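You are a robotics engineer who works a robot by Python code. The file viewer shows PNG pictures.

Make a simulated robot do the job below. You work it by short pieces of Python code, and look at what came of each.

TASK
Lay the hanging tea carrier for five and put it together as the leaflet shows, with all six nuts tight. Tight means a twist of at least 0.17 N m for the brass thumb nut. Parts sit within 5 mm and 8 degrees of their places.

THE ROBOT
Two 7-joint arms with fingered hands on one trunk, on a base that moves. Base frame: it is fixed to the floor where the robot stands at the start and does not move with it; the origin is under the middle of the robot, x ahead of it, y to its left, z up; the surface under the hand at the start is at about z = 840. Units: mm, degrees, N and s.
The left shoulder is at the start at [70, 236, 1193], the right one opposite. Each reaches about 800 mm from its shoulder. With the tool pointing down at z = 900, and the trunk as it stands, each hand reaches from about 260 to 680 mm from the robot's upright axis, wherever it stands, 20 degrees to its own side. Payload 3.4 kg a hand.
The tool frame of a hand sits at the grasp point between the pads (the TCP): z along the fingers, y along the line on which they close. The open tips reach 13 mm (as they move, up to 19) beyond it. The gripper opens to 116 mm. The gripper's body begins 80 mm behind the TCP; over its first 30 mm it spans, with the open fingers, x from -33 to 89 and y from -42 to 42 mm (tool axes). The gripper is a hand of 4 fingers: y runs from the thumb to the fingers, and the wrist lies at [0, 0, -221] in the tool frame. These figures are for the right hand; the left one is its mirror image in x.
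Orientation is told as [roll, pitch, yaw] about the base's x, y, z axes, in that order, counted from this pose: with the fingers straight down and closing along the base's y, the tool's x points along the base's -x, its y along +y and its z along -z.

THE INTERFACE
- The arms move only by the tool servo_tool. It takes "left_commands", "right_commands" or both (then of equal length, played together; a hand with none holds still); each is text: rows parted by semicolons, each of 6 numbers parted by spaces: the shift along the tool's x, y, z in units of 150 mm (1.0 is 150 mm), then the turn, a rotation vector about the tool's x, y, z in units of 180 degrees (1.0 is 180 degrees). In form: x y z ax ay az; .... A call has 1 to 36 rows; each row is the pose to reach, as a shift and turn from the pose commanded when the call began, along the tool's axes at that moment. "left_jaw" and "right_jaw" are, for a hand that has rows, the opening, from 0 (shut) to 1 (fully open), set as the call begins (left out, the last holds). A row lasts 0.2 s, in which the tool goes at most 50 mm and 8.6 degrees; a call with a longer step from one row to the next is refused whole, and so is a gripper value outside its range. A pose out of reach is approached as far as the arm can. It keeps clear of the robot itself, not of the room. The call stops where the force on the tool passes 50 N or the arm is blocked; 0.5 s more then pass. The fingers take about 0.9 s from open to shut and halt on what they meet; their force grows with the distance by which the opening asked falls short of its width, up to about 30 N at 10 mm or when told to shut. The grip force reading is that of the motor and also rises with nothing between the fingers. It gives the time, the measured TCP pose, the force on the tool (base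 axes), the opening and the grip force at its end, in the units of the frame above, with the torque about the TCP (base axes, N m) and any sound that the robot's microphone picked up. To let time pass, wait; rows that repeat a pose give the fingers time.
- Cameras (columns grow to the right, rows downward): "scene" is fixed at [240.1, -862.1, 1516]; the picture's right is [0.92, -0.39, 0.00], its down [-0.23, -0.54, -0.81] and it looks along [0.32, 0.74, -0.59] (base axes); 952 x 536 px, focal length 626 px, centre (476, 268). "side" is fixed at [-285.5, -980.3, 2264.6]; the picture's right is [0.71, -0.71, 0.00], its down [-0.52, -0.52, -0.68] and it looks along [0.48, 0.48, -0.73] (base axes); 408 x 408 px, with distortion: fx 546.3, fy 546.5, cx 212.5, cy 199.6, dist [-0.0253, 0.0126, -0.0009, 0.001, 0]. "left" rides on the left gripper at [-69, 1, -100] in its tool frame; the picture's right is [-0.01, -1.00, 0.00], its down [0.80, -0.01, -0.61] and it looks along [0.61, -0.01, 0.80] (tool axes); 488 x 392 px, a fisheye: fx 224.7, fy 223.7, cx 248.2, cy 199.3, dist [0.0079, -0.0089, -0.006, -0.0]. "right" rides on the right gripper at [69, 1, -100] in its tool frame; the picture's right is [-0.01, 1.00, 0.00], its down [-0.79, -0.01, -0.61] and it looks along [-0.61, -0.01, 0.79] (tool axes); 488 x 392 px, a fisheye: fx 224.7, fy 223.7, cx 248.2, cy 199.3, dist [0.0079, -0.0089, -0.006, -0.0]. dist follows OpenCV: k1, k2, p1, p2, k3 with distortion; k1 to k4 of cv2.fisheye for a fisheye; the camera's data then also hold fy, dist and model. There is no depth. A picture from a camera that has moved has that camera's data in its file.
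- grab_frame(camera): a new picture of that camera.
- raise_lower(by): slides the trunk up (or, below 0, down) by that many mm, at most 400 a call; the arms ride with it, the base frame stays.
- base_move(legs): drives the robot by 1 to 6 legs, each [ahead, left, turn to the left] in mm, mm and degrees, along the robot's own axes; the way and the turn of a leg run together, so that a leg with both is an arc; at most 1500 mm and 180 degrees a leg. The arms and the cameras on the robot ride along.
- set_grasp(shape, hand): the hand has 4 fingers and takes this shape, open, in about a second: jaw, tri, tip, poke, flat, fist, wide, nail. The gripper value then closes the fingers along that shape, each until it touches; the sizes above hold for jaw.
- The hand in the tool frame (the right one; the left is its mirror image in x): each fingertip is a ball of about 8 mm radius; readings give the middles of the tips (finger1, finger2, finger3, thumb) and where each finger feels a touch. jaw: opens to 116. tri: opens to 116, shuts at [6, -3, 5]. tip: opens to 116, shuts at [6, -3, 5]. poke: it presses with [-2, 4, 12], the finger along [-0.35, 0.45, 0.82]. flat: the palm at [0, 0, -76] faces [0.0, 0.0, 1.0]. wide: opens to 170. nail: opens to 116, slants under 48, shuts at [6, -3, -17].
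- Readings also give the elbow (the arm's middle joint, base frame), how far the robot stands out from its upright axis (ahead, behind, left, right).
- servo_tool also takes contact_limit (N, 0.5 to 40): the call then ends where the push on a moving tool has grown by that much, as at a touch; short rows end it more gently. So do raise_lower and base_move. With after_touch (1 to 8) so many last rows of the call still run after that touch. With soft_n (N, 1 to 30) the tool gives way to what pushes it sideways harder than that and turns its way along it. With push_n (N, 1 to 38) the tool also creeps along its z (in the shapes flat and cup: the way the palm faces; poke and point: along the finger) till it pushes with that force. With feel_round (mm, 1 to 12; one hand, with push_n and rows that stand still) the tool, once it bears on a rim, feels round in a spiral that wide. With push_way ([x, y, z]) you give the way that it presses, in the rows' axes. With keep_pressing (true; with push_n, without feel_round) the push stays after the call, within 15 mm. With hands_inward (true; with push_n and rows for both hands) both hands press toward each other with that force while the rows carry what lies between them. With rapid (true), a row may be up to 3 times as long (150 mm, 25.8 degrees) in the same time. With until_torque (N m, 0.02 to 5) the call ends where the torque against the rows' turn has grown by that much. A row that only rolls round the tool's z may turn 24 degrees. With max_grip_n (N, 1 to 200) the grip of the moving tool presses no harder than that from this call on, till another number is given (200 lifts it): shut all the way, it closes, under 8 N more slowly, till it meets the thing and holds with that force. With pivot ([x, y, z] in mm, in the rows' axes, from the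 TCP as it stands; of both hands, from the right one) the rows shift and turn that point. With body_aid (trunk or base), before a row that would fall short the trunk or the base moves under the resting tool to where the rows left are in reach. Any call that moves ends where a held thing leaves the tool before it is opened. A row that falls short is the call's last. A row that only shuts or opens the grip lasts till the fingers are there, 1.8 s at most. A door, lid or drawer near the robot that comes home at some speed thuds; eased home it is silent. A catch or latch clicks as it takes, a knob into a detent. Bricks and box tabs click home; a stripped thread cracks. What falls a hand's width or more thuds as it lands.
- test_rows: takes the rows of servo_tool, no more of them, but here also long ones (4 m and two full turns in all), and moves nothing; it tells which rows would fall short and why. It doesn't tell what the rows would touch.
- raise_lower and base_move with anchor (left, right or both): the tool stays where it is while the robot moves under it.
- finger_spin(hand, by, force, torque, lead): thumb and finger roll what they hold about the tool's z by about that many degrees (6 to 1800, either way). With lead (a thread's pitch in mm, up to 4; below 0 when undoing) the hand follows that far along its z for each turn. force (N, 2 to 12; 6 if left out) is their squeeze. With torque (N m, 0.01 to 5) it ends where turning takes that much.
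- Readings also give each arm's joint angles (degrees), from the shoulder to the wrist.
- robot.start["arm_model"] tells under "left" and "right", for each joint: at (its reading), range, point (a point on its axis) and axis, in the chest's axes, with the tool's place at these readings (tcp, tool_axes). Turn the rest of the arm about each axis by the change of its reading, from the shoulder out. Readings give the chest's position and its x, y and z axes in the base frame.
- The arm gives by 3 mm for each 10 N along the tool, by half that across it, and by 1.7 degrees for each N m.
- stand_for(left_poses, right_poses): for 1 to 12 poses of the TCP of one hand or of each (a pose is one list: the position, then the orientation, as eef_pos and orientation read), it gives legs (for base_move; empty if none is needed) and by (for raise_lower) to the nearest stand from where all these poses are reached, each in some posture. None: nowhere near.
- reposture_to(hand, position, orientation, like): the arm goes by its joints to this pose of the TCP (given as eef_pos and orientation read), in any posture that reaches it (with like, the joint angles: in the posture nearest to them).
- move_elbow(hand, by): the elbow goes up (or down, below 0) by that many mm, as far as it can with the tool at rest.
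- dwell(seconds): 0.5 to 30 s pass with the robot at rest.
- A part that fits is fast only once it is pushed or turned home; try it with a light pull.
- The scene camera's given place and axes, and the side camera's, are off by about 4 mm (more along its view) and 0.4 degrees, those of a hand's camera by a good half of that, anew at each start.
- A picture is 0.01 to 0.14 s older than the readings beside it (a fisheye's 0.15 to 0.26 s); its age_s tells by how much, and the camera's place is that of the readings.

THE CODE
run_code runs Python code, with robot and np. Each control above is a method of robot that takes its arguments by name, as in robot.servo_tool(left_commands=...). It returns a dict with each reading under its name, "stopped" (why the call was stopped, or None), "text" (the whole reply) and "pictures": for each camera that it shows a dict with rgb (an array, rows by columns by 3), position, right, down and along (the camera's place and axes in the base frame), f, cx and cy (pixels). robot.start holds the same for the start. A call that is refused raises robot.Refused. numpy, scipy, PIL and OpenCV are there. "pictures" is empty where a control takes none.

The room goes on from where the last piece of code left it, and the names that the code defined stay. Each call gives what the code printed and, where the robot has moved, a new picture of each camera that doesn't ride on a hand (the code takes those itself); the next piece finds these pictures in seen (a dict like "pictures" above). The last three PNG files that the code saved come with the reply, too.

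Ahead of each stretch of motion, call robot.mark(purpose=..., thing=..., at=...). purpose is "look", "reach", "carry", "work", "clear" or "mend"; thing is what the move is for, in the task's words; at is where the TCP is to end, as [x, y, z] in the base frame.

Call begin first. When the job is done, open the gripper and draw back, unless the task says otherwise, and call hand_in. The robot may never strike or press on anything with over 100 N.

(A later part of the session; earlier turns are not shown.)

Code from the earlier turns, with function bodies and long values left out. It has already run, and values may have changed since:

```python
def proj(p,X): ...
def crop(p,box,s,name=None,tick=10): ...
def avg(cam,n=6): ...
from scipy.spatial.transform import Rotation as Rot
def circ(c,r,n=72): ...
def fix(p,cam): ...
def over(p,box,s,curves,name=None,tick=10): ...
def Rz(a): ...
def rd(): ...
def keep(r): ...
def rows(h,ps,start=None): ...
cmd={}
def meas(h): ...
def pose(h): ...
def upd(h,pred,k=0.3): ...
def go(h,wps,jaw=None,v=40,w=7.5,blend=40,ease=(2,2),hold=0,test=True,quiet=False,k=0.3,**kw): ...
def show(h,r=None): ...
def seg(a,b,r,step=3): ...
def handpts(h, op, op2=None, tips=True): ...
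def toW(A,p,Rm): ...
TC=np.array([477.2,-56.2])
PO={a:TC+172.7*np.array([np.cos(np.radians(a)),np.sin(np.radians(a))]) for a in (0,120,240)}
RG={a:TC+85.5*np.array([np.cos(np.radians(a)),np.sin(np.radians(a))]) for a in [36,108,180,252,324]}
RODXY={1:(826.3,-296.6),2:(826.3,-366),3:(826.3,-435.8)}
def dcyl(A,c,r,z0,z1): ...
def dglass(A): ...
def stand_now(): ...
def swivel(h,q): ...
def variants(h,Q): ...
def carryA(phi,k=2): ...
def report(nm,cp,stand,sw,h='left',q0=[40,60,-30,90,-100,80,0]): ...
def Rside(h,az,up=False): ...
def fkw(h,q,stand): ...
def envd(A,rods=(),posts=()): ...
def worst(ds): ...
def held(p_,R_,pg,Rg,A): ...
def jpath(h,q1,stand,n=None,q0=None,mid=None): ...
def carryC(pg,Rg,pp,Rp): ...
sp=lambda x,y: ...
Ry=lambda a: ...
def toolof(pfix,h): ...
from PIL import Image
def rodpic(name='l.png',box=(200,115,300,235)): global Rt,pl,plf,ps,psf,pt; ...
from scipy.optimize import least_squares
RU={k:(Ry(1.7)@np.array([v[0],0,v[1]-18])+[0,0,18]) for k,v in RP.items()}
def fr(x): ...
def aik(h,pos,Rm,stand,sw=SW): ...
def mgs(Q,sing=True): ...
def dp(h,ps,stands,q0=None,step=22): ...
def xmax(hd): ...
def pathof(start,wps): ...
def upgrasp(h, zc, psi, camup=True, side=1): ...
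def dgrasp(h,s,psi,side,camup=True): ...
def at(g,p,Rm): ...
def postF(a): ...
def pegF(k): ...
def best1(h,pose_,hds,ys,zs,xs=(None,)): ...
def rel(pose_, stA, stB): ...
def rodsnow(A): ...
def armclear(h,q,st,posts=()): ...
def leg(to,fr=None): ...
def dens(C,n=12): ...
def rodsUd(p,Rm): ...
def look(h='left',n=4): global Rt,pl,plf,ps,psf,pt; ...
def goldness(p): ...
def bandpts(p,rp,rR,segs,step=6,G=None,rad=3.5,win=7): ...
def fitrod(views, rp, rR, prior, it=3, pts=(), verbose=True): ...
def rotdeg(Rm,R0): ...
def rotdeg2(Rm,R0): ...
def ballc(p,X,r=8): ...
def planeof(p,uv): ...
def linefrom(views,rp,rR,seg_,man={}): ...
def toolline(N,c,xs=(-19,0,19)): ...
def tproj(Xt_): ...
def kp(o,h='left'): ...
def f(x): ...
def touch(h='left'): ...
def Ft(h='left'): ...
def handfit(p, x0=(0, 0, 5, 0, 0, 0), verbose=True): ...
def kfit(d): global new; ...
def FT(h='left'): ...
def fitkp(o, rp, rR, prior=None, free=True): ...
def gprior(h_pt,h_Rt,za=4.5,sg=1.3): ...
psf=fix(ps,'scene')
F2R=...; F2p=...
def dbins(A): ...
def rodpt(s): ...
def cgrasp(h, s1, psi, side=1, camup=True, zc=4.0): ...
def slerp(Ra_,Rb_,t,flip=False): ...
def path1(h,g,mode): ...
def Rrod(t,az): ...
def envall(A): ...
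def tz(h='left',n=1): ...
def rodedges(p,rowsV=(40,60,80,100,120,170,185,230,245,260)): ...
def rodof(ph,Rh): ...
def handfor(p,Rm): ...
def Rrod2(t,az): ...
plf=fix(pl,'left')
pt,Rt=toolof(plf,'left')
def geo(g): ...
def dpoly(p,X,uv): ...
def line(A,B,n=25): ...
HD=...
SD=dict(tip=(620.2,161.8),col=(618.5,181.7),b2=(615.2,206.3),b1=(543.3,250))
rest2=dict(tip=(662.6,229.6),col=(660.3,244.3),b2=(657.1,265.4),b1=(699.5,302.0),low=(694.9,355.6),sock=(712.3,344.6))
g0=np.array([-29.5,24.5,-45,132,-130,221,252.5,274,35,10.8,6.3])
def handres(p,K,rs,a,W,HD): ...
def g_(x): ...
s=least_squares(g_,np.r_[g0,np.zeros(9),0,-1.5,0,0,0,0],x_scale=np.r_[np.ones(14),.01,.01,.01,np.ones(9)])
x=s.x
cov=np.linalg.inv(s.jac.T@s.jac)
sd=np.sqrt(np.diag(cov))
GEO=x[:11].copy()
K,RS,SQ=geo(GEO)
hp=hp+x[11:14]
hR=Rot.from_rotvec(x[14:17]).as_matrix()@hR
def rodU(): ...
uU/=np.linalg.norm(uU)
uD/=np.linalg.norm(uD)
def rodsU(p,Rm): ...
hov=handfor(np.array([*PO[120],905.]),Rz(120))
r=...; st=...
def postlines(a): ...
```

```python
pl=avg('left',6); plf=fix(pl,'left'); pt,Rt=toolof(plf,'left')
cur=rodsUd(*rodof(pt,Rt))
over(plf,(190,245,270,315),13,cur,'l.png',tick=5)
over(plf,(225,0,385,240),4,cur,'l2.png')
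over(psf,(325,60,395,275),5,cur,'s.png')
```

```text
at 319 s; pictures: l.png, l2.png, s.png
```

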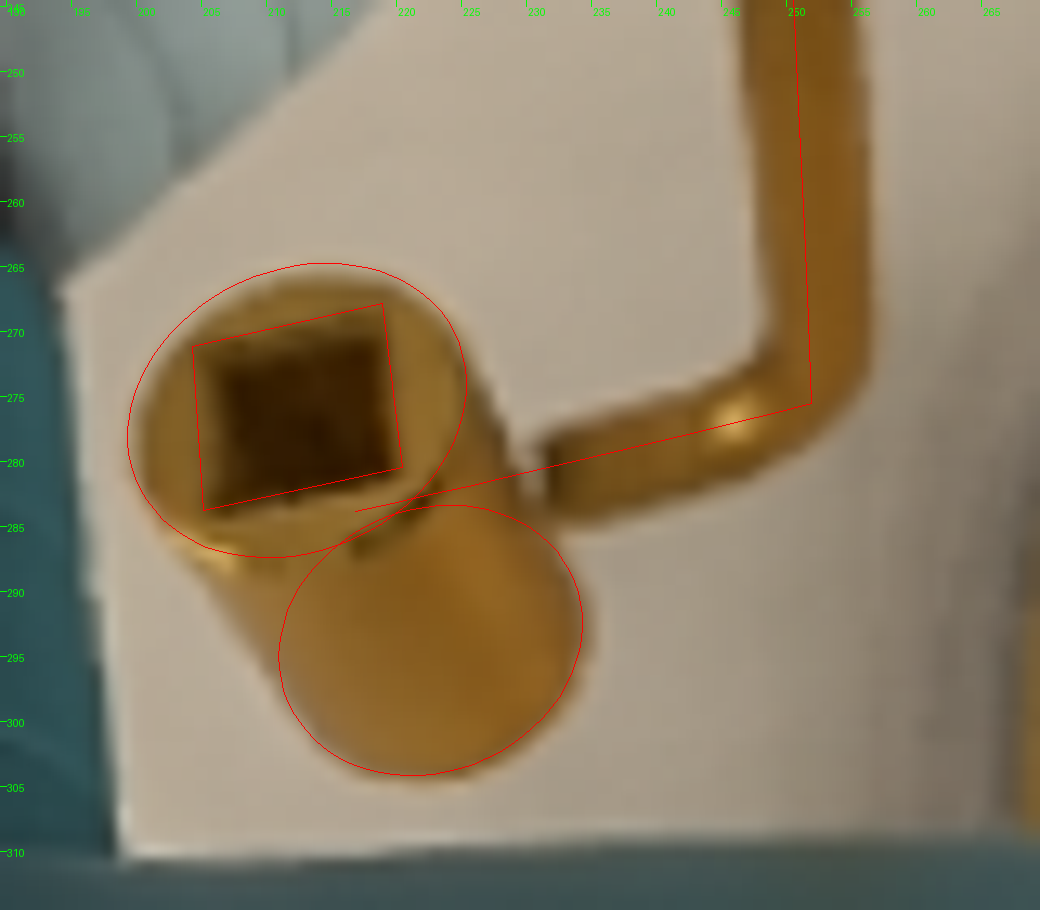

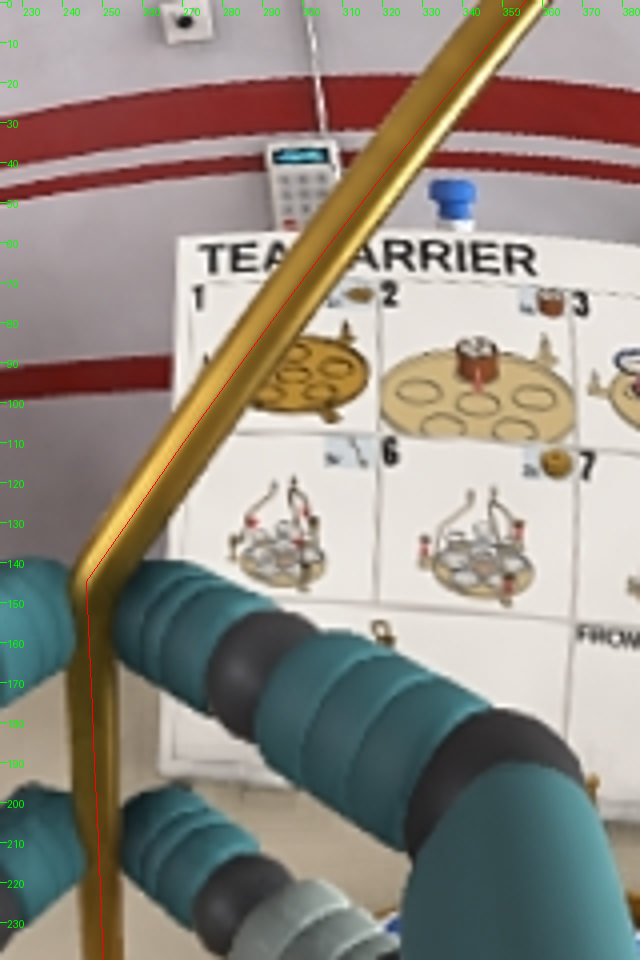

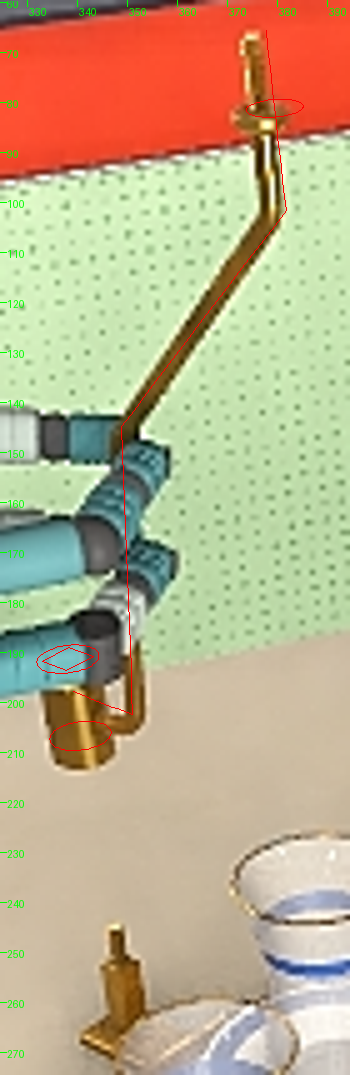

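```python
psB=fix(avg('scene',8),'scene')
over(psB,(328,188,362,278),12,[],'s.png',tick=5)
over(psB,(340,60,392,155),10,[],'s2.png',tick=5)
over(plf,(255,235,325,315),12,[circ((*TC,853),141,720),circ((*RG[108],934),27.7,96)],'l.png',tick=5)
```

```text
at 319 s; pictures: s.png, s2.png, l.png
```

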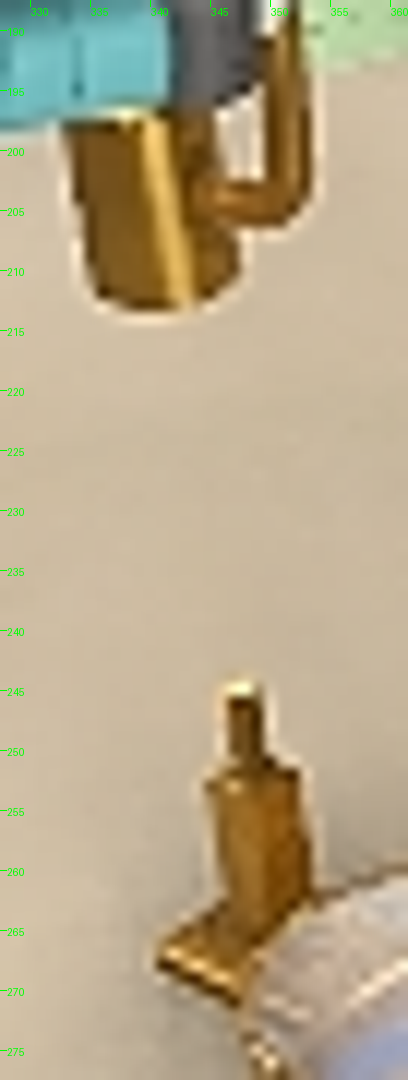

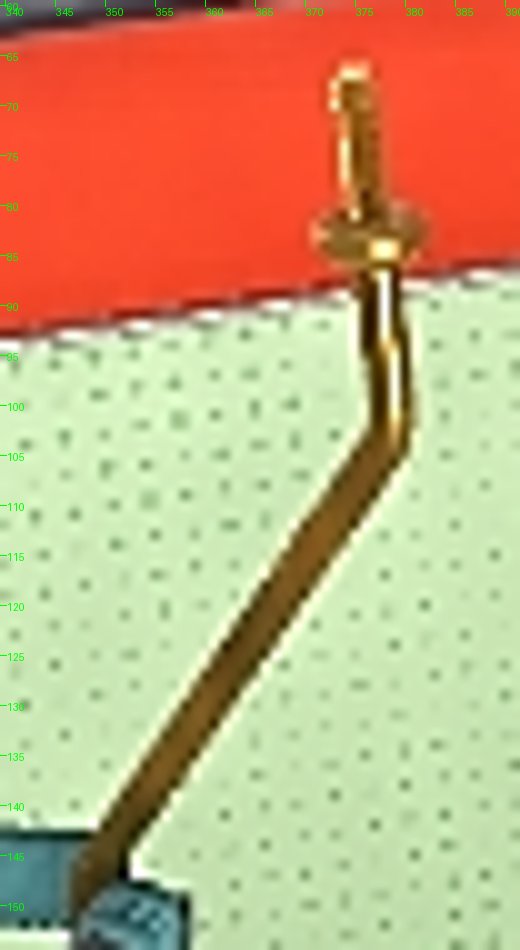

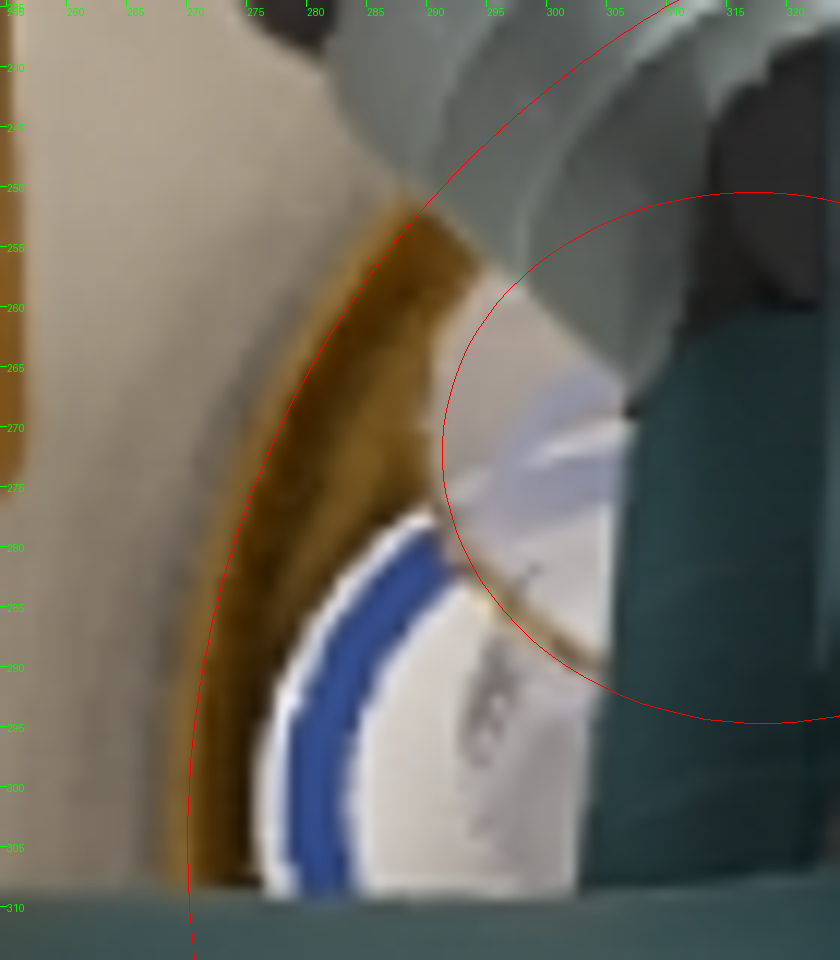

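```python
look('left')
print(rd()['text'])
p,Rm=rodof(pt,Rt); print(p,rotdeg(Rm,Rz(120)))
print('meas',meas('left')[0],'pt',pt, 'cmd',cmd['left'][0])
over(psf,(320,50,420,280),5,rodsUd(p,Rm)+postlines(120),'a.png')
crop(psf,(320,170,390,280),10,'b.png')
over(plf,(150,200,330,392),5,rodsUd(p,Rm)+postlines(120),'c.png')
print(RU,GEO,RS,SQ)
```

```text
time: 318.5
left_eef_pos: [407.4, 65.1, 1065.6]
left_orientation: [82.0, -80.9, -61.9]
left_ft_force: [-0.5, 0.1, -1.0]
left_wrist_torque: [0.02, 0.0, 0.01]
left_grip_width: 4.4
left_finger_force: 8.9
left_shape: jaw
left_fingertips: [[-19.6, 9.6, 4.2], [19.4, 7.6, 4.5], [18.8, -10.4, 4.1], [-19.1, -8.8, 3.6]]
left_touch: [[-19.1, 3.9, 1.7], [17.9, 2.3, 1.8], [19.1, -5.6, 3.1], [-18.1, -2.9, 1.4]]
left_joint angles: [-2.4, 37.1, 13.4, 110.5, -23.0, -43.4, 136.9]
left_elbow: [-87.1, 56.0, 978.6]
right_eef_pos: [19.5, -679.2, 1175.4]
right_orientation: [-0.1, 0.1, -15.1]
right_ft_force: [0.4, -0.3, 0.4]
right_wrist_torque: [-0.01, 0.01, -0.02]
right_grip_width: 0.0
right_finger_force: 0.1
right_shape: flat
right_fingertips: [[19.2, 31.2, 15.2], [-19.1, 10.2, 13.0], [-19.5, -10.1, 13.5], [19.4, 21.5, 2.3]]
right_joint angles: [-5.3, 132.7, 25.9, 111.6, -44.3, 88.3, 123.2]
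right_elbow: [-278.9, -752.7, 1387.8]
trunk travel left (down, up): [-701.0, 239.0]
robot x, y, heading: [-277.7, -310.2, -15.2]
stands out: [582.0, 263.0, 567.0, 505.0]
chest position: [-273.5, -310.5, 1193.2]
chest axes: [[0.9653, -0.2611, -0.0019], [0.2611, 0.9653, -0.0006], [0.002, 0.0001, 1.0]]
stops so far: 1
[390.11027021  99.71852259 964.41925189] [0.65 1.78 0.25]
meas [ 407.4   65.1 1065.6] pt [ 408.10497032   65.34796073 1066.54998382] cmd [ 407.4   65.1 1065.6]
{'sock': array([ 0.        ,  0.        , 29.73380871]), 'low': array([-29.21659423,   0.        ,  17.17099207]), 'b1': array([-45.14442971,   0.        , 125.21676346]), 'b2': array([-130.02255756,    0.        ,  211.77269513]), 'col': array([-130.02255756,    0.        ,  241.43630196]), 'tip': array([-130.02255756,    0.        ,  263.23009443]), 'bot': array([0., 0., 0.]), 'arm': array([ 0.        ,  0.        , 17.17099207])} [ -29.21659423   17.17099207  -45.14442971  125.21676346 -130.02255756
  211.77269513  241.43630196  263.23009443   29.73380871   10.47128455
    6.02666419] 10.4712845490334 6.026664189647417
at 319 s; pictures: a.png, b.png, c.png
```

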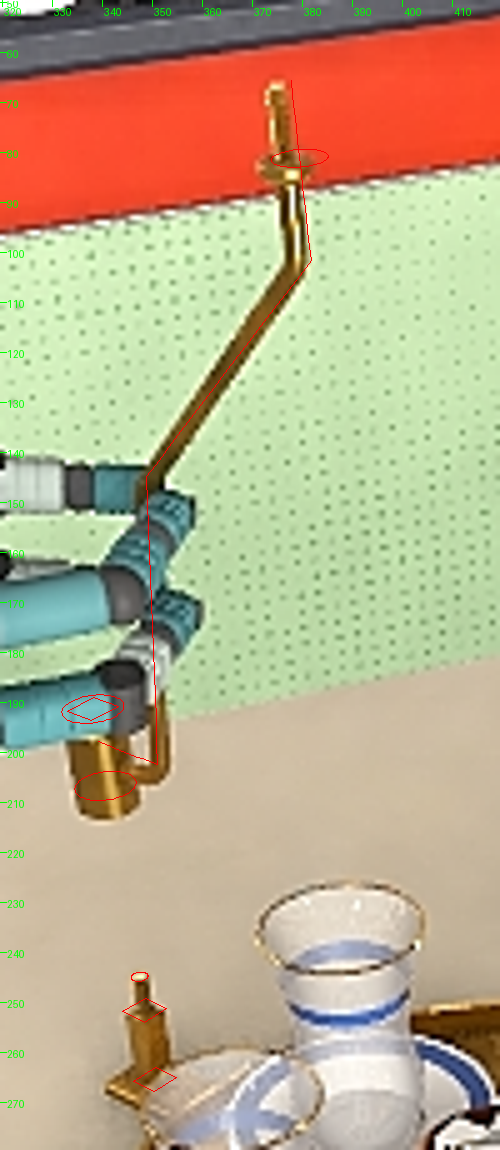

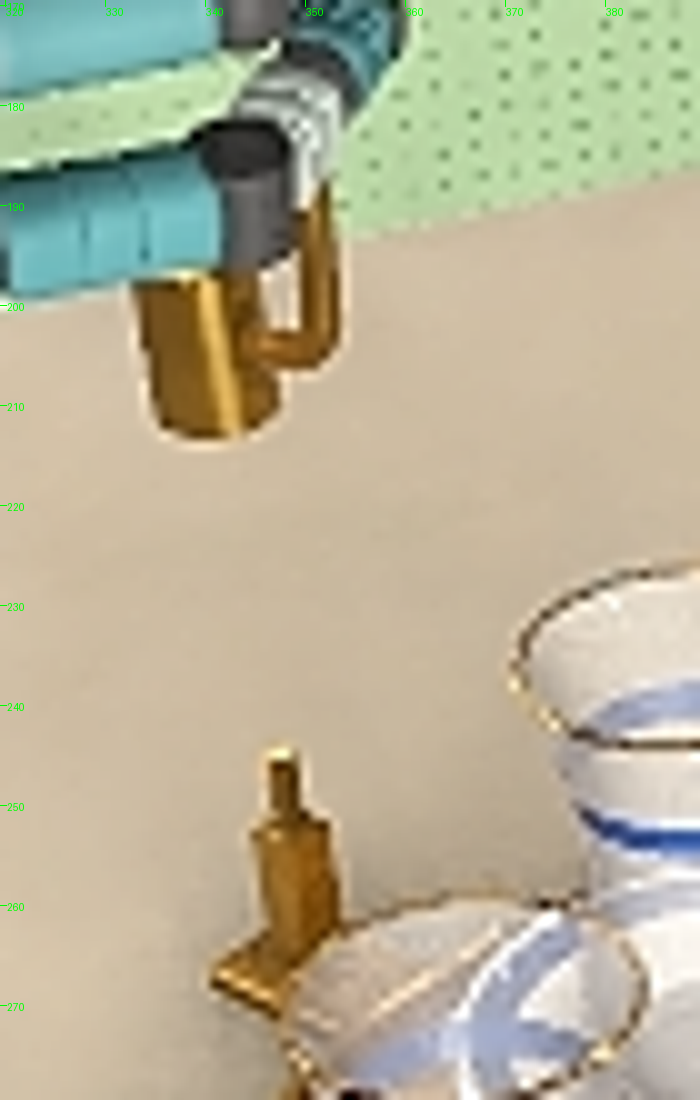

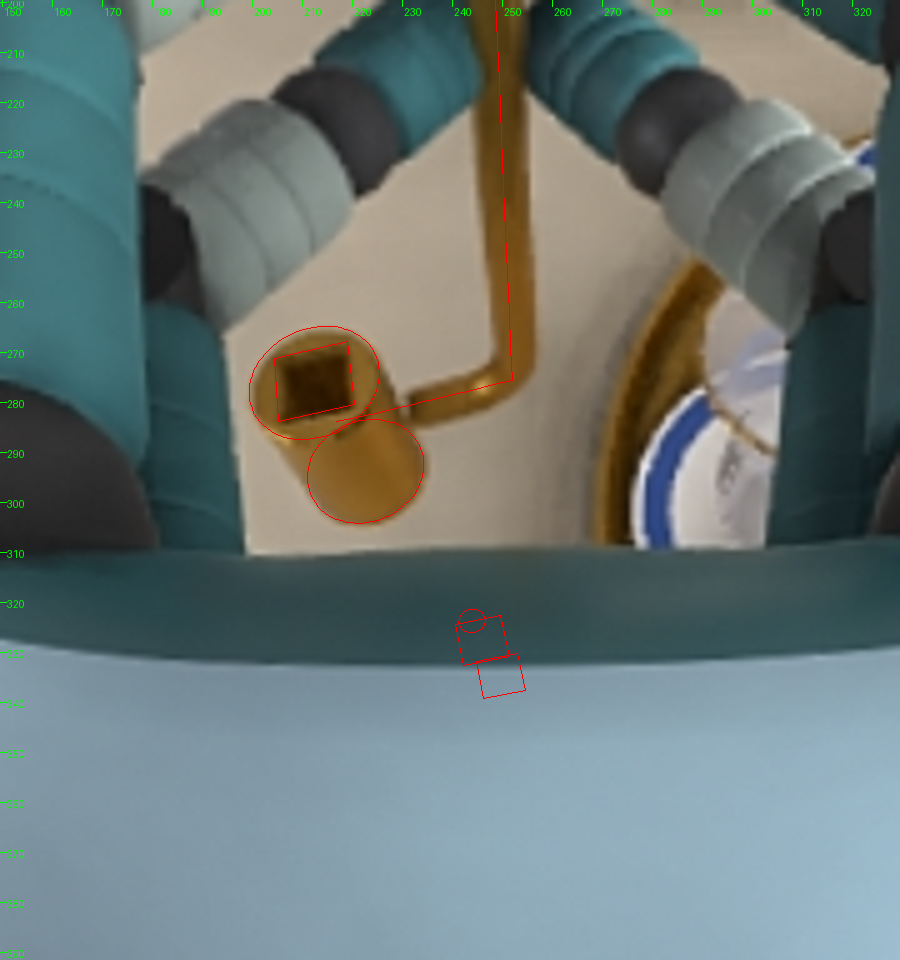

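```python
from scipy.optimize import least_squares
p,Rm=rodof(pt,Rt)
def res(x):
    pp=p+x[:3]; RR=Rm@Rot.from_rotvec(np.radians(x[3:6])).as_matrix(); sc=1+x[6]/100
    T=lambda X:(np.array(X,float)*sc)@RR.T+pp
    r=[]
    r+=list((proj(plf,T([[0,0,29.7]]))[0]-[212.7,276.6])/0.6)
    r+=list((proj(psf,T([[0,0,0]]))[0]-[341,210])/0.6)
    r+=list((proj(psf,T([RU['b1']]))[0]-[349,146.5])/1.2)
    r+=list((proj(psf,T([RU['b2']]))[0]-[379,103])/1.0)
    r+=list((proj(psf,T([RU['col']]))[0]-[376.3,82.5])/0.7)
    r+=list((proj(psf,T([RU['tip']]))[0]-[374.8,67])/0.7)
    r+=list((proj(psf,T([RU['low']]))[0]-[351.7,205])/1.2)
    r+=list((proj(plf,T([RU['low']]))[0]-[252.7,277.5])/1.2)
    # shank between fingers
    g=pt+Rt@np.array([0,-0.5,2.0]); a,b=T([RU['low'],RU['b1']]); u=(b-a)/np.linalg.norm(b-a); d=(g-a)-u*((g-a)@u)
    r+=list(d/1.5)
    r+=list(x[3:6]/2.0); r.append(x[6]/3)
    return np.array(r)
s=least_squares(res,np.zeros(7)); print(s.x.round(2),s.fun.round(1))
pp=p+s.x[:3]; RR=Rm@Rot.from_rotvec(np.radians(s.x[3:6])).as_matrix(); print(pp,rotdeg(RR,Rz(120)))
print(np.sqrt(np.diag(np.linalg.inv(s.jac.T@s.jac))).round(2))
print(proj(psf,np.array([[*PO[120],888.5]])))
crop(plf,(190,255,260,315),14,'a.png')
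```

```text
[ 1.76  1.57 -5.61 -0.62  0.32 -2.43  1.85] [ 0.3  1.   1.4 -2.  -0.5  0.2  0.3  0.5  0.5  0.1 -0.2 -0.4  0.1 -0.1
 -0.2  0.3  0.1 -0.9 -0.1 -0.3  0.2 -1.2  0.6]
[391.86866888 101.28565345 958.80982002] [-0.02  2.12 -2.17]
[0.69 0.91 1.21 0.85 0.44 1.22 1.08]
[[347.41848446 244.85380135]]
at 319 s; pictures: a.png
```

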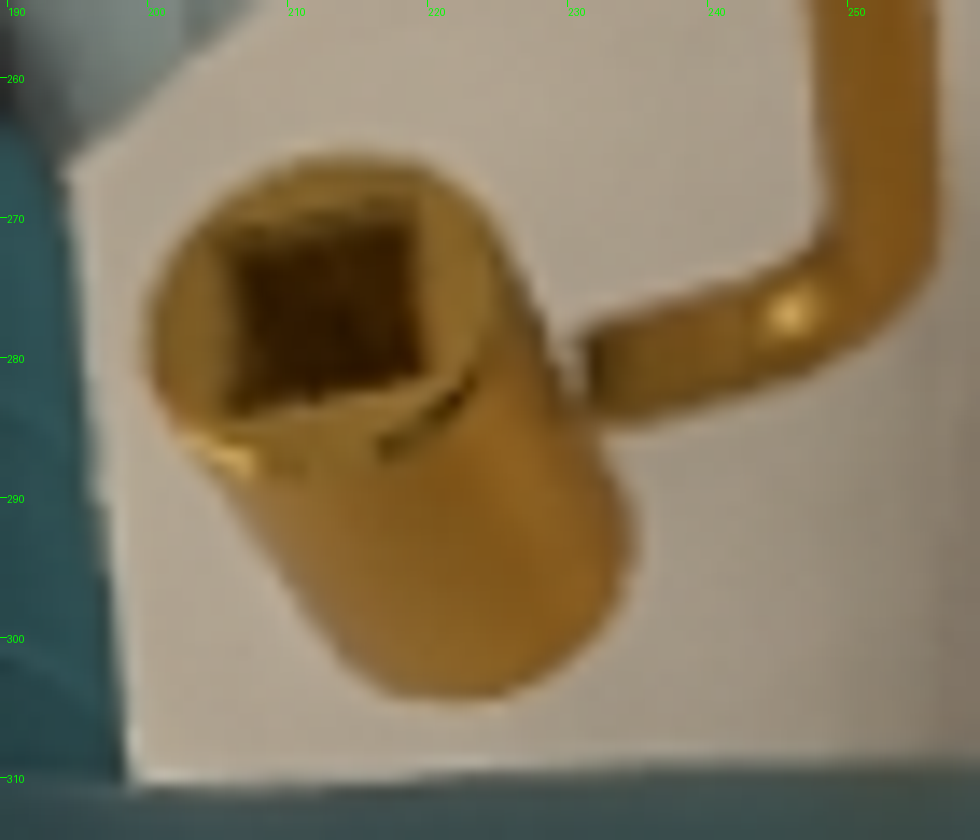

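```python
RRc=Rz(120)@Rot.from_rotvec(np.radians([0.1,2.05,-1.4])).as_matrix(); ppc=np.array([391.6,100.9,958.8])
hp=Rt.T@(ppc-pt); hR=Rt.T@RRc
def relmove(h,p_from,R_from,p_to,R_to):
    c,Rc=pose(h); D=R_to@R_from.T
    return p_to+D@(c-p_from),D@Rc
tg=relmove('left',ppc,RRc,np.array([391.2,93.2,894.5]),Rz(120))
robot.mark(purpose='carry',thing='first rod onto its tray post',at=[float(x) for x in tg[0]-[0,0,51]])
go('left',[(tg[0]+[0,0,22],tg[1],10),tg],v=24,ease=(1,2),hold=1,k=0)
print(tz())
look('left')
p,Rm=rodof(pt,Rt); print(p,rotdeg(Rm,Rz(120)))
crop(psf,(320,205,380,280),12,'a.png')
over(psf,(320,205,380,280),12,rodsUd(p,Rm)+postlines(120),'b.png')
over(plf,(180,240,300,330),8,rodsUd(p,Rm)+postlines(120),'c.png')
```

```text
t 319.9  | pos [408.6, 53.0, 1000.6] ori [81.4, -79.0, -59.7] F [-0.1, -0.5, -0.2] T [0.02, -0.03, -0.03] w 4.5 grip 8.9 q [ -2.  28.  10. 104. -38. -38. 143.]
      left_touch: [[-19.5, 3.9, 1.9], [18.3, 1.9, 1.4], [19.2, -4.6, 2.8], [-18.2, -3.3, 1.1]]
touch z [1.9, 1.4, 2.8, 1.1] mean 1.80 | tips z 4.10 y [9.6, 7.6, -10.4, -8.8] | w 4.5 N 8.9
[389.42363492  91.74645783 892.79740375] [ 0.27 -0.02  0.13]
at 320 s; pictures: scene, side, a.png, b.png, c.png
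```

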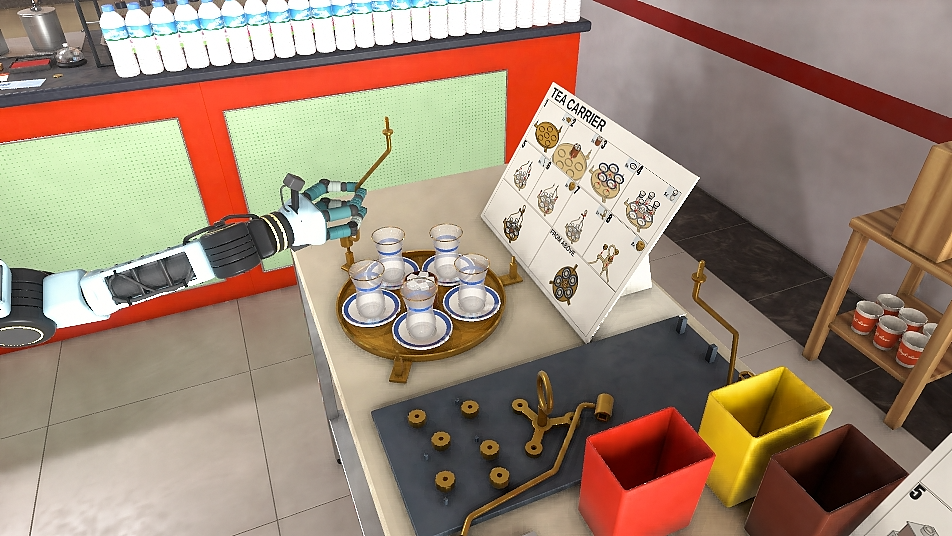

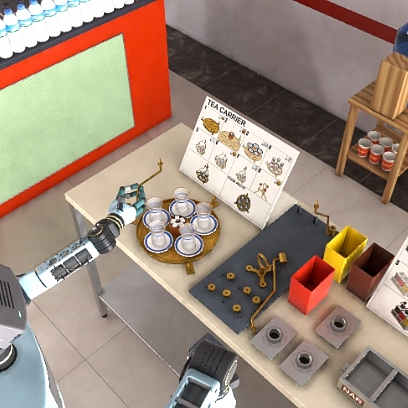

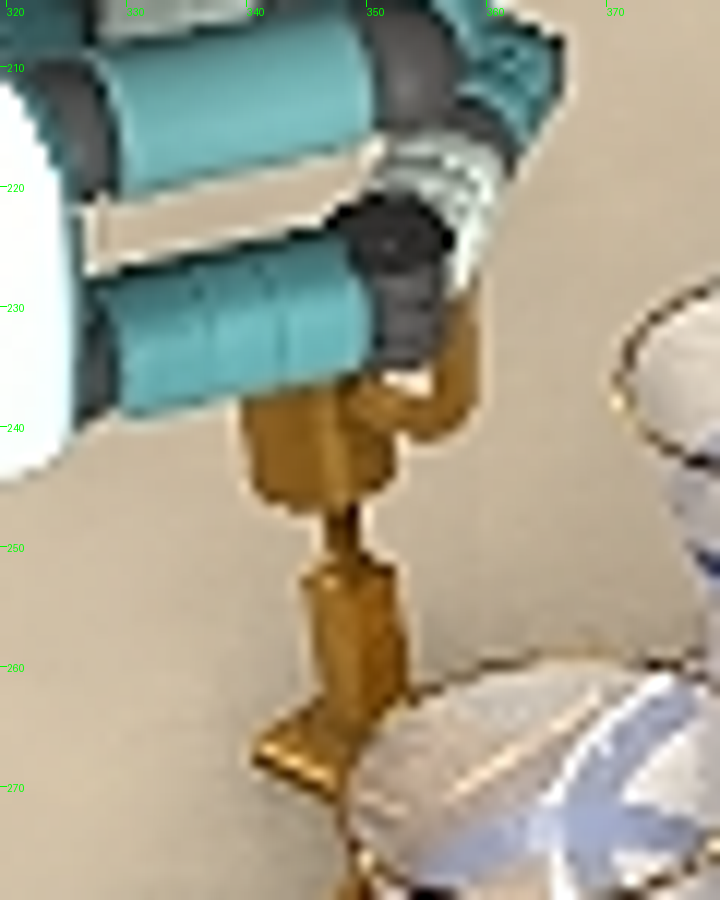

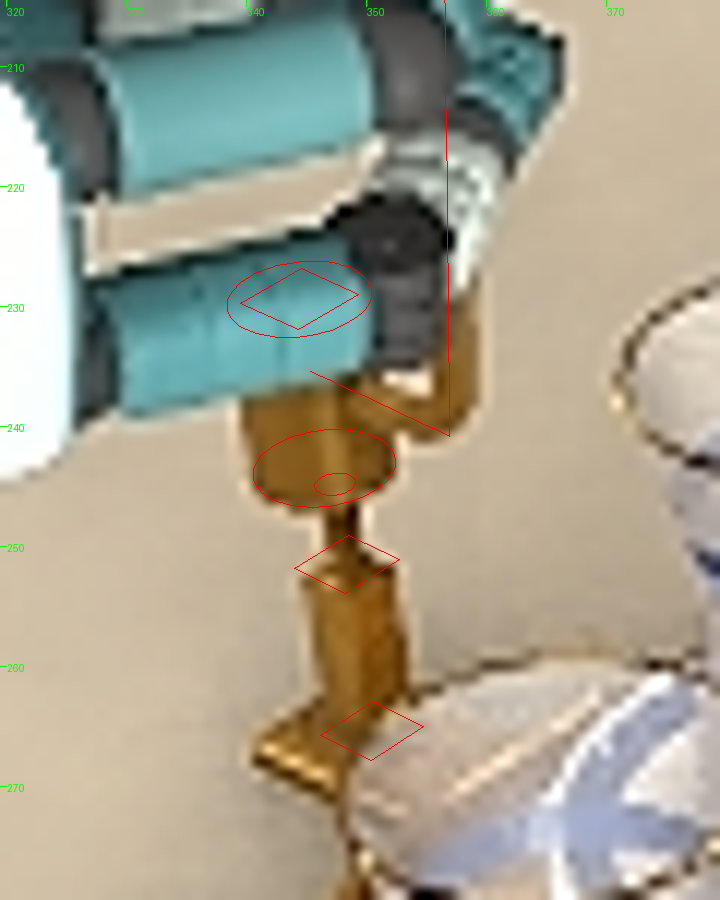

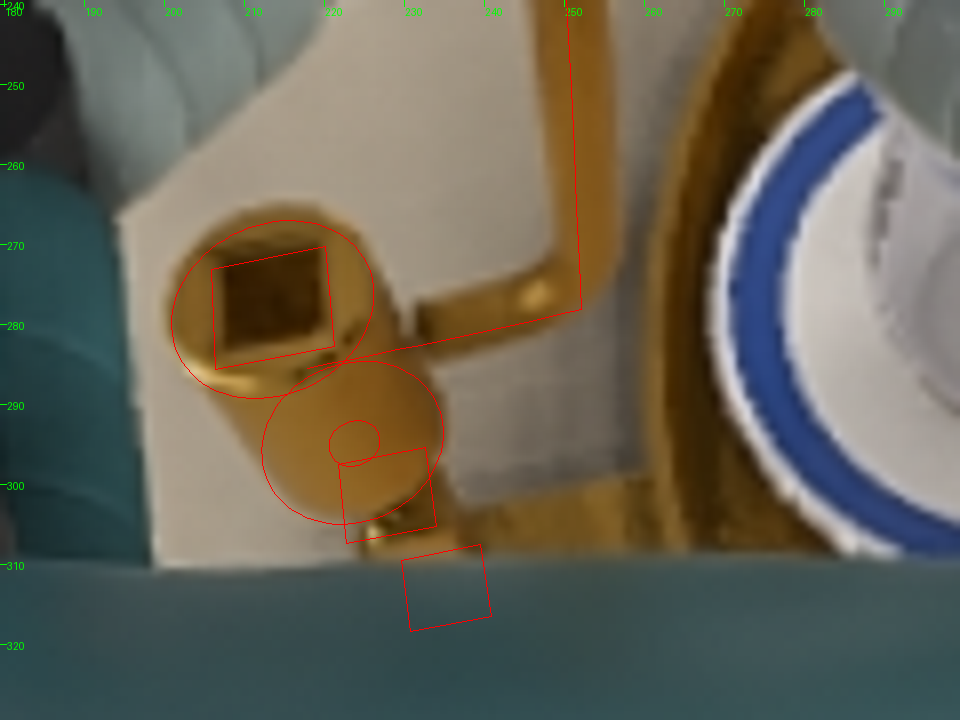

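```python
pl8=fix(avg('left',12),'left'); ps8=fix(avg('scene',12),'scene')
im=crop(pl8,(205,280,255,315),22,None,5); a=np.array(im).astype(float); Image.fromarray(np.clip(255*(a/255)**0.7*1.25,0,255).astype(np.uint8)).save('a.png')
rgb=ps8['rgb'].astype(float)
for v in [238,239,240,241,242,243,244,248,249,250,253,254,255,256,257,258,259,260]:
    row=rgb[v,334:360,2]; bg=np.median(np.r_[row[:3]]); 
    print(v,np.round(row).astype(int))
print(rodof(*meas('left'))[0],rodof(*toolof(pl8,'left'))[0],rodof(*pose('left'))[0])
```

```text
238 [144 135 121 154 171 174  58  51  45  40  31  27  37  46  11  41  33  45
  64  44  28  43  29  34  36  72]
239 [165 179 189 181 176 192  44  40  35  32  26  28  42  54  16  27  48  42
  44  42  36  42  30  32  26 152]
240 [170 167 164 161 159 176  44  38  34  30  26  23  33  47  12   8  15  44
  40  30  31  38  31  24 102 163]
241 [159 159 160 159 158 173  85  34  34  30  26  22  37  56  37  20  22  12
  40 174  70  40  80 132 166 156]
242 [159 159 159 159 158 167 112  34  34  30  29  28  30  54  46  13  18  25
  21 189 171 169 168 161 156 154]
243 [159 160 160 160 161 166 139  33  34  30  29  27  26  53  44  22  30  26
  27 157 155 154 154 155 156 156]
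244 [160 159 159 159 158 163 134  34  36  31  29  26  26  46  49  23  26  28
  16 174 155 155 156 156 155 153]
248 [163 162 160 158 158 158 157 156 157 160 165 170 161   4   0   0 195 155
 154 155 155 153 154 153 152 152]
249 [161 162 160 158 156 157 155 154 152 154 151 151 179  25  10   0 165 158
 154 157 153 152 153 150 150 151]
250 [162 159 160 158 159 156 155 154 153 153 152 149 173  34  14   2 147 171
 155 154 152 152 151 150 150 150]
253 [160 158 158 155 155 155 156 151 152 150 156  46  41 100  36   0  18  38
  23 144 148 147 148 149 145 143]
254 [160 159 158 157 156 156 156 152 152 153 156  89  42  41  28  13  28  20
  15 144 146 147 143 144 143 144]
255 [159 156 158 157 157 157 154 152 147 148 147 107  44  37  41  29  12  13
  15 115 144 142 142 144 141 140]
256 [160 160 157 155 156 158 154 154 151 149 151 126  38  36  36  30  15  23
  30  92 154 134 136 139 138 137]
257 [161 161 159 158 158 156 151 150 152 150 149 140  37  47  32  32  13  23
   5  61 143 131 132 135 135 138]
258 [163 162 159 158 160 160 155 152 149 149 145 153  37  42  44  31  14   4
  22  14 142 128 128 126 134 136]
259 [162 162 159 159 157 154 154 151 150 147 141 153  50  38  44  42   7  16
  17  13 139 122 126 128 121 125]
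260 [162 162 160 159 154 154 153 149 148 147 142 148  77  36  42  38   5  11
  11  10 118 121 115 121 130 104]
[388.63573528  90.86806139 894.2333764 ] [389.42363492  91.74645783 892.79740375] [389.9624226   92.78299568 893.583752  ]
at 320 s; pictures: a.png
```

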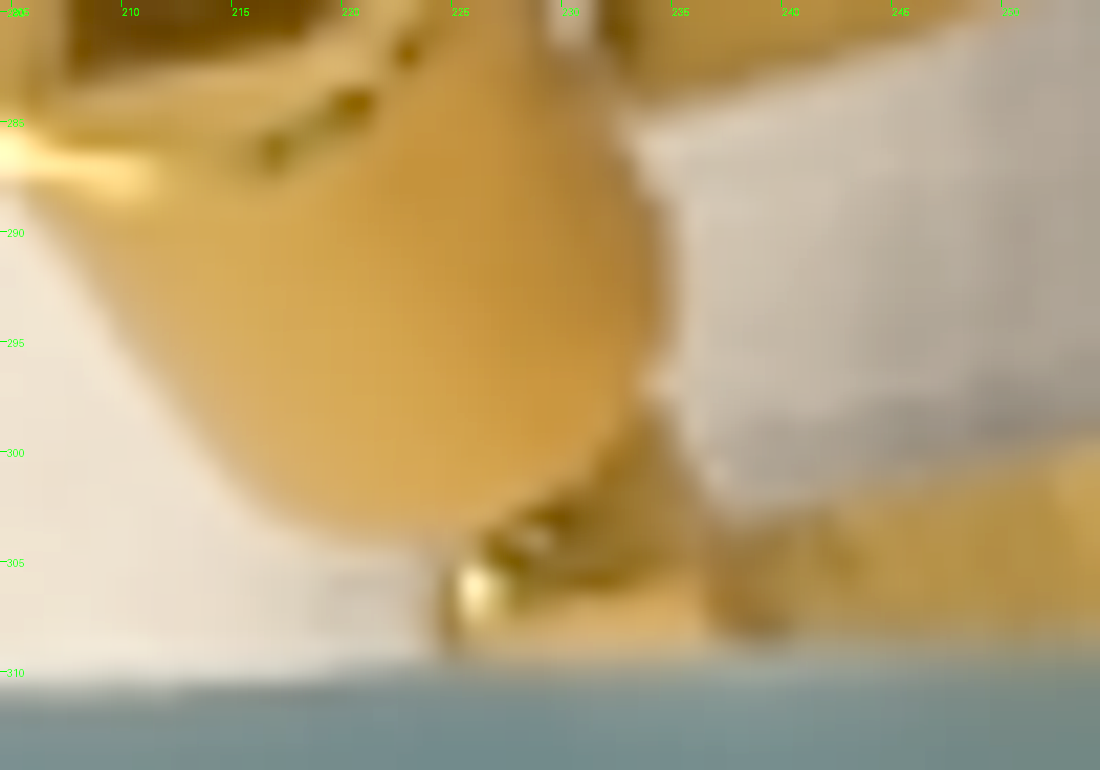

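```python
c,Rc=pose('left'); z0=893.0
zs=[890.5,886,881,877.3,876,874.8,873.6,872.4,871,868,863,858,853,849,846.5,845.2,844,842.8,841.6]
ps_=[(c+np.array([1.5,0.1,z-z0]),Rc) for z in zs]
r=keep(robot.servo_tool(left_commands=rows('left',ps_),contact_limit=3.5))
upd('left',None if r['stopped'] else ps_[-1],0); show('left'); print(tz())
look('left')
p,Rm=rodof(pt,Rt); print(p,rotdeg(Rm,Rz(120)))
crop(psf,(320,205,380,280),12,'a.png')
over(plf,(180,220,300,330),8,rodsUd(p,Rm)+postlines(120),'c.png')
```

```text
t 324.3 STOP:stopped in row 19 (left hand): the force on the tool changed by as much as was asked; the commanded pose now lies on the row's line, as far along as the tool got | pos [410.9, 53.3, 951.7] ori [81.4, -78.9, -59.6] F [-0.2, -0.5, -0.1] T [0.04, 0.02, -0.03] w 4.4 grip 9.2 q [ -2.  22.  11.  96. -50. -30. 150.]
      left_touch: [[-19.3, 4.2, 1.3], [17.8, 1.8, 1.4], [18.8, -4.8, 1.8], [-18.0, -3.5, 2.0]]
touch z [1.3, 1.4, 1.8, 2.0] mean 1.62 | tips z 3.95 y [9.6, 7.6, -9.7, -8.8] | w 4.4 N 9.2
[391.60516163  92.45865334 846.08872295] [ 0.31 -0.22  0.15]
at 324 s; pictures: scene, side, a.png, c.png
```

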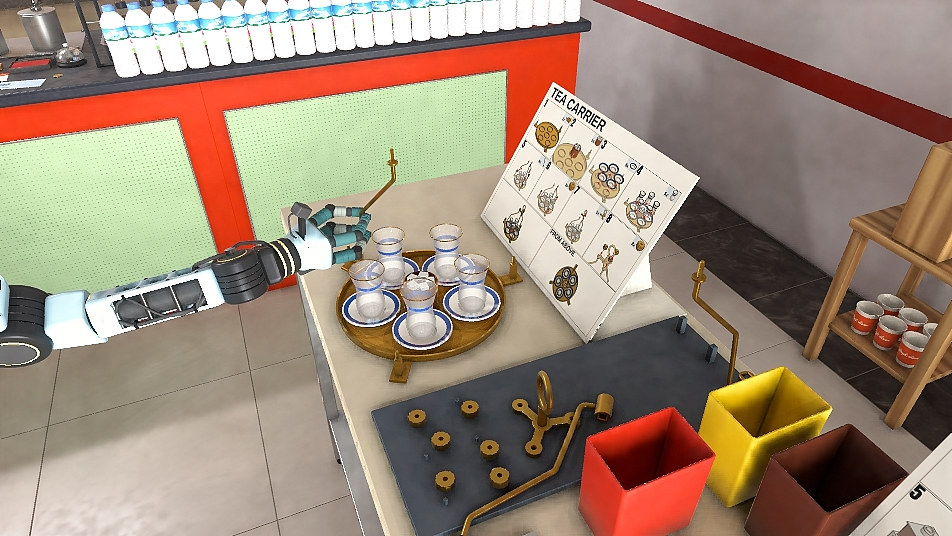

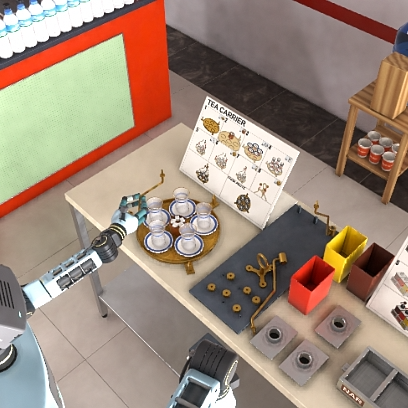

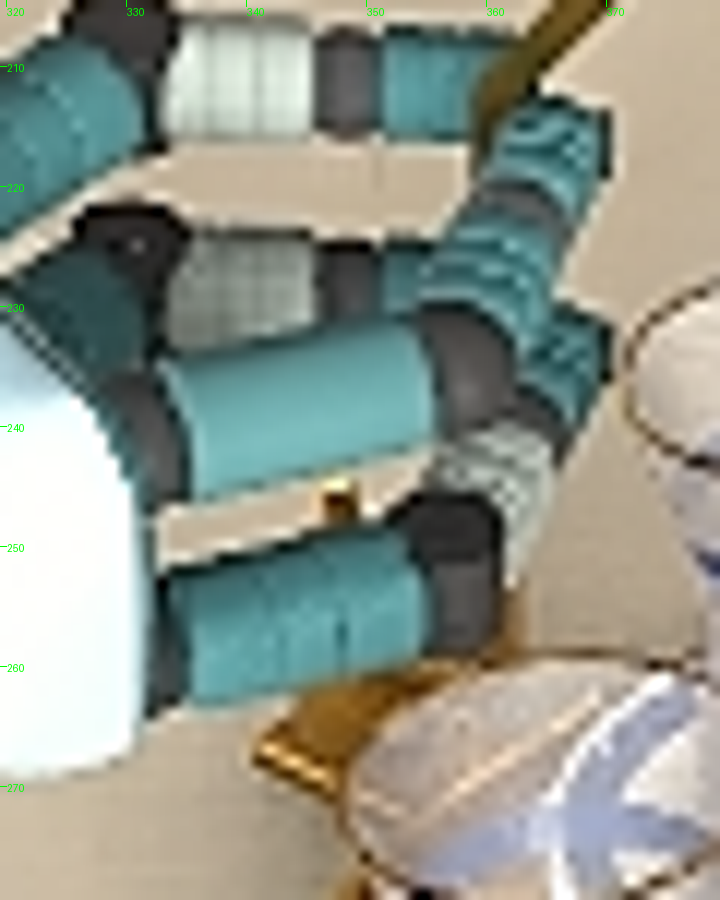

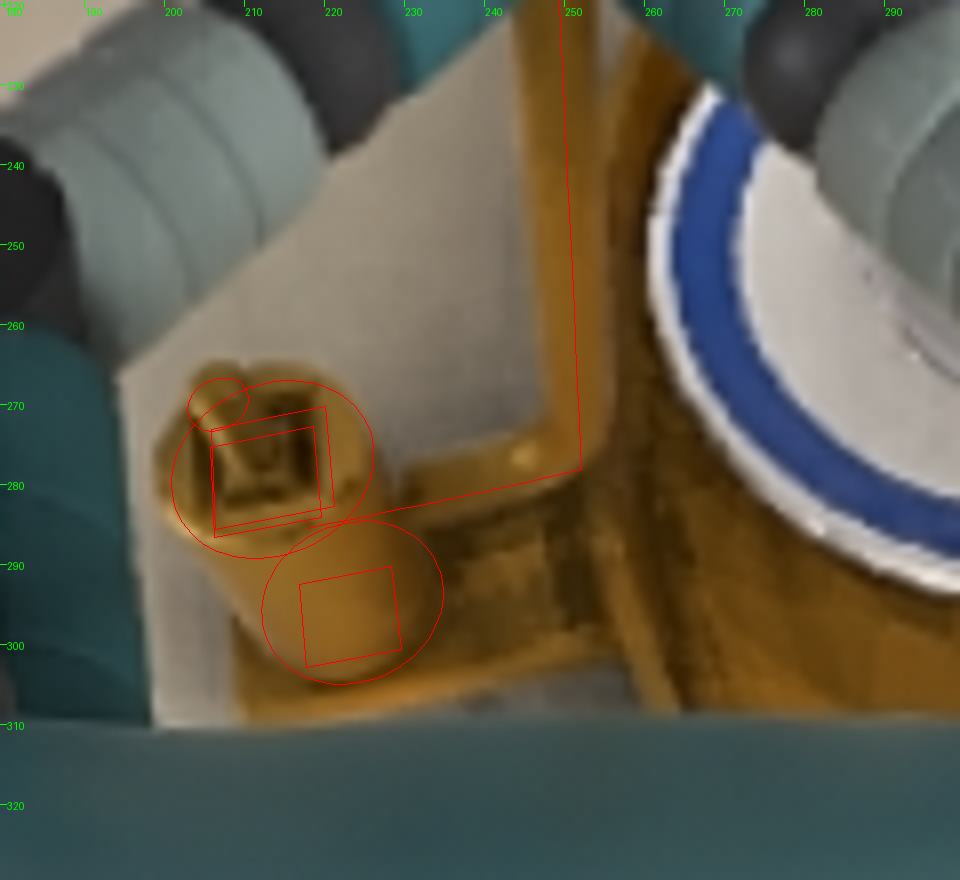

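```python
print(RODXY)
ps8=fix(avg('scene',8),'scene'); sd8=fix(avg('side',8),'side')
over(ps8,(660,245,780,400),6,rodsUd(*pegF(2)) if len(RODXY)==3 and not isinstance(RODXY,dict) else rodsUd(*pegF(3)),'a.png')
over(ps8,(450,350,650,536),5,rodsUd(F2p,F2R),'b.png')
crop(ps8,(490,80,700,345),4,'c.png')
```

```text
{1: (826.3, -296.6), 2: (826.3, -366), 3: (826.3, -435.8)}
at 324 s; pictures: a.png, b.png, c.png
```

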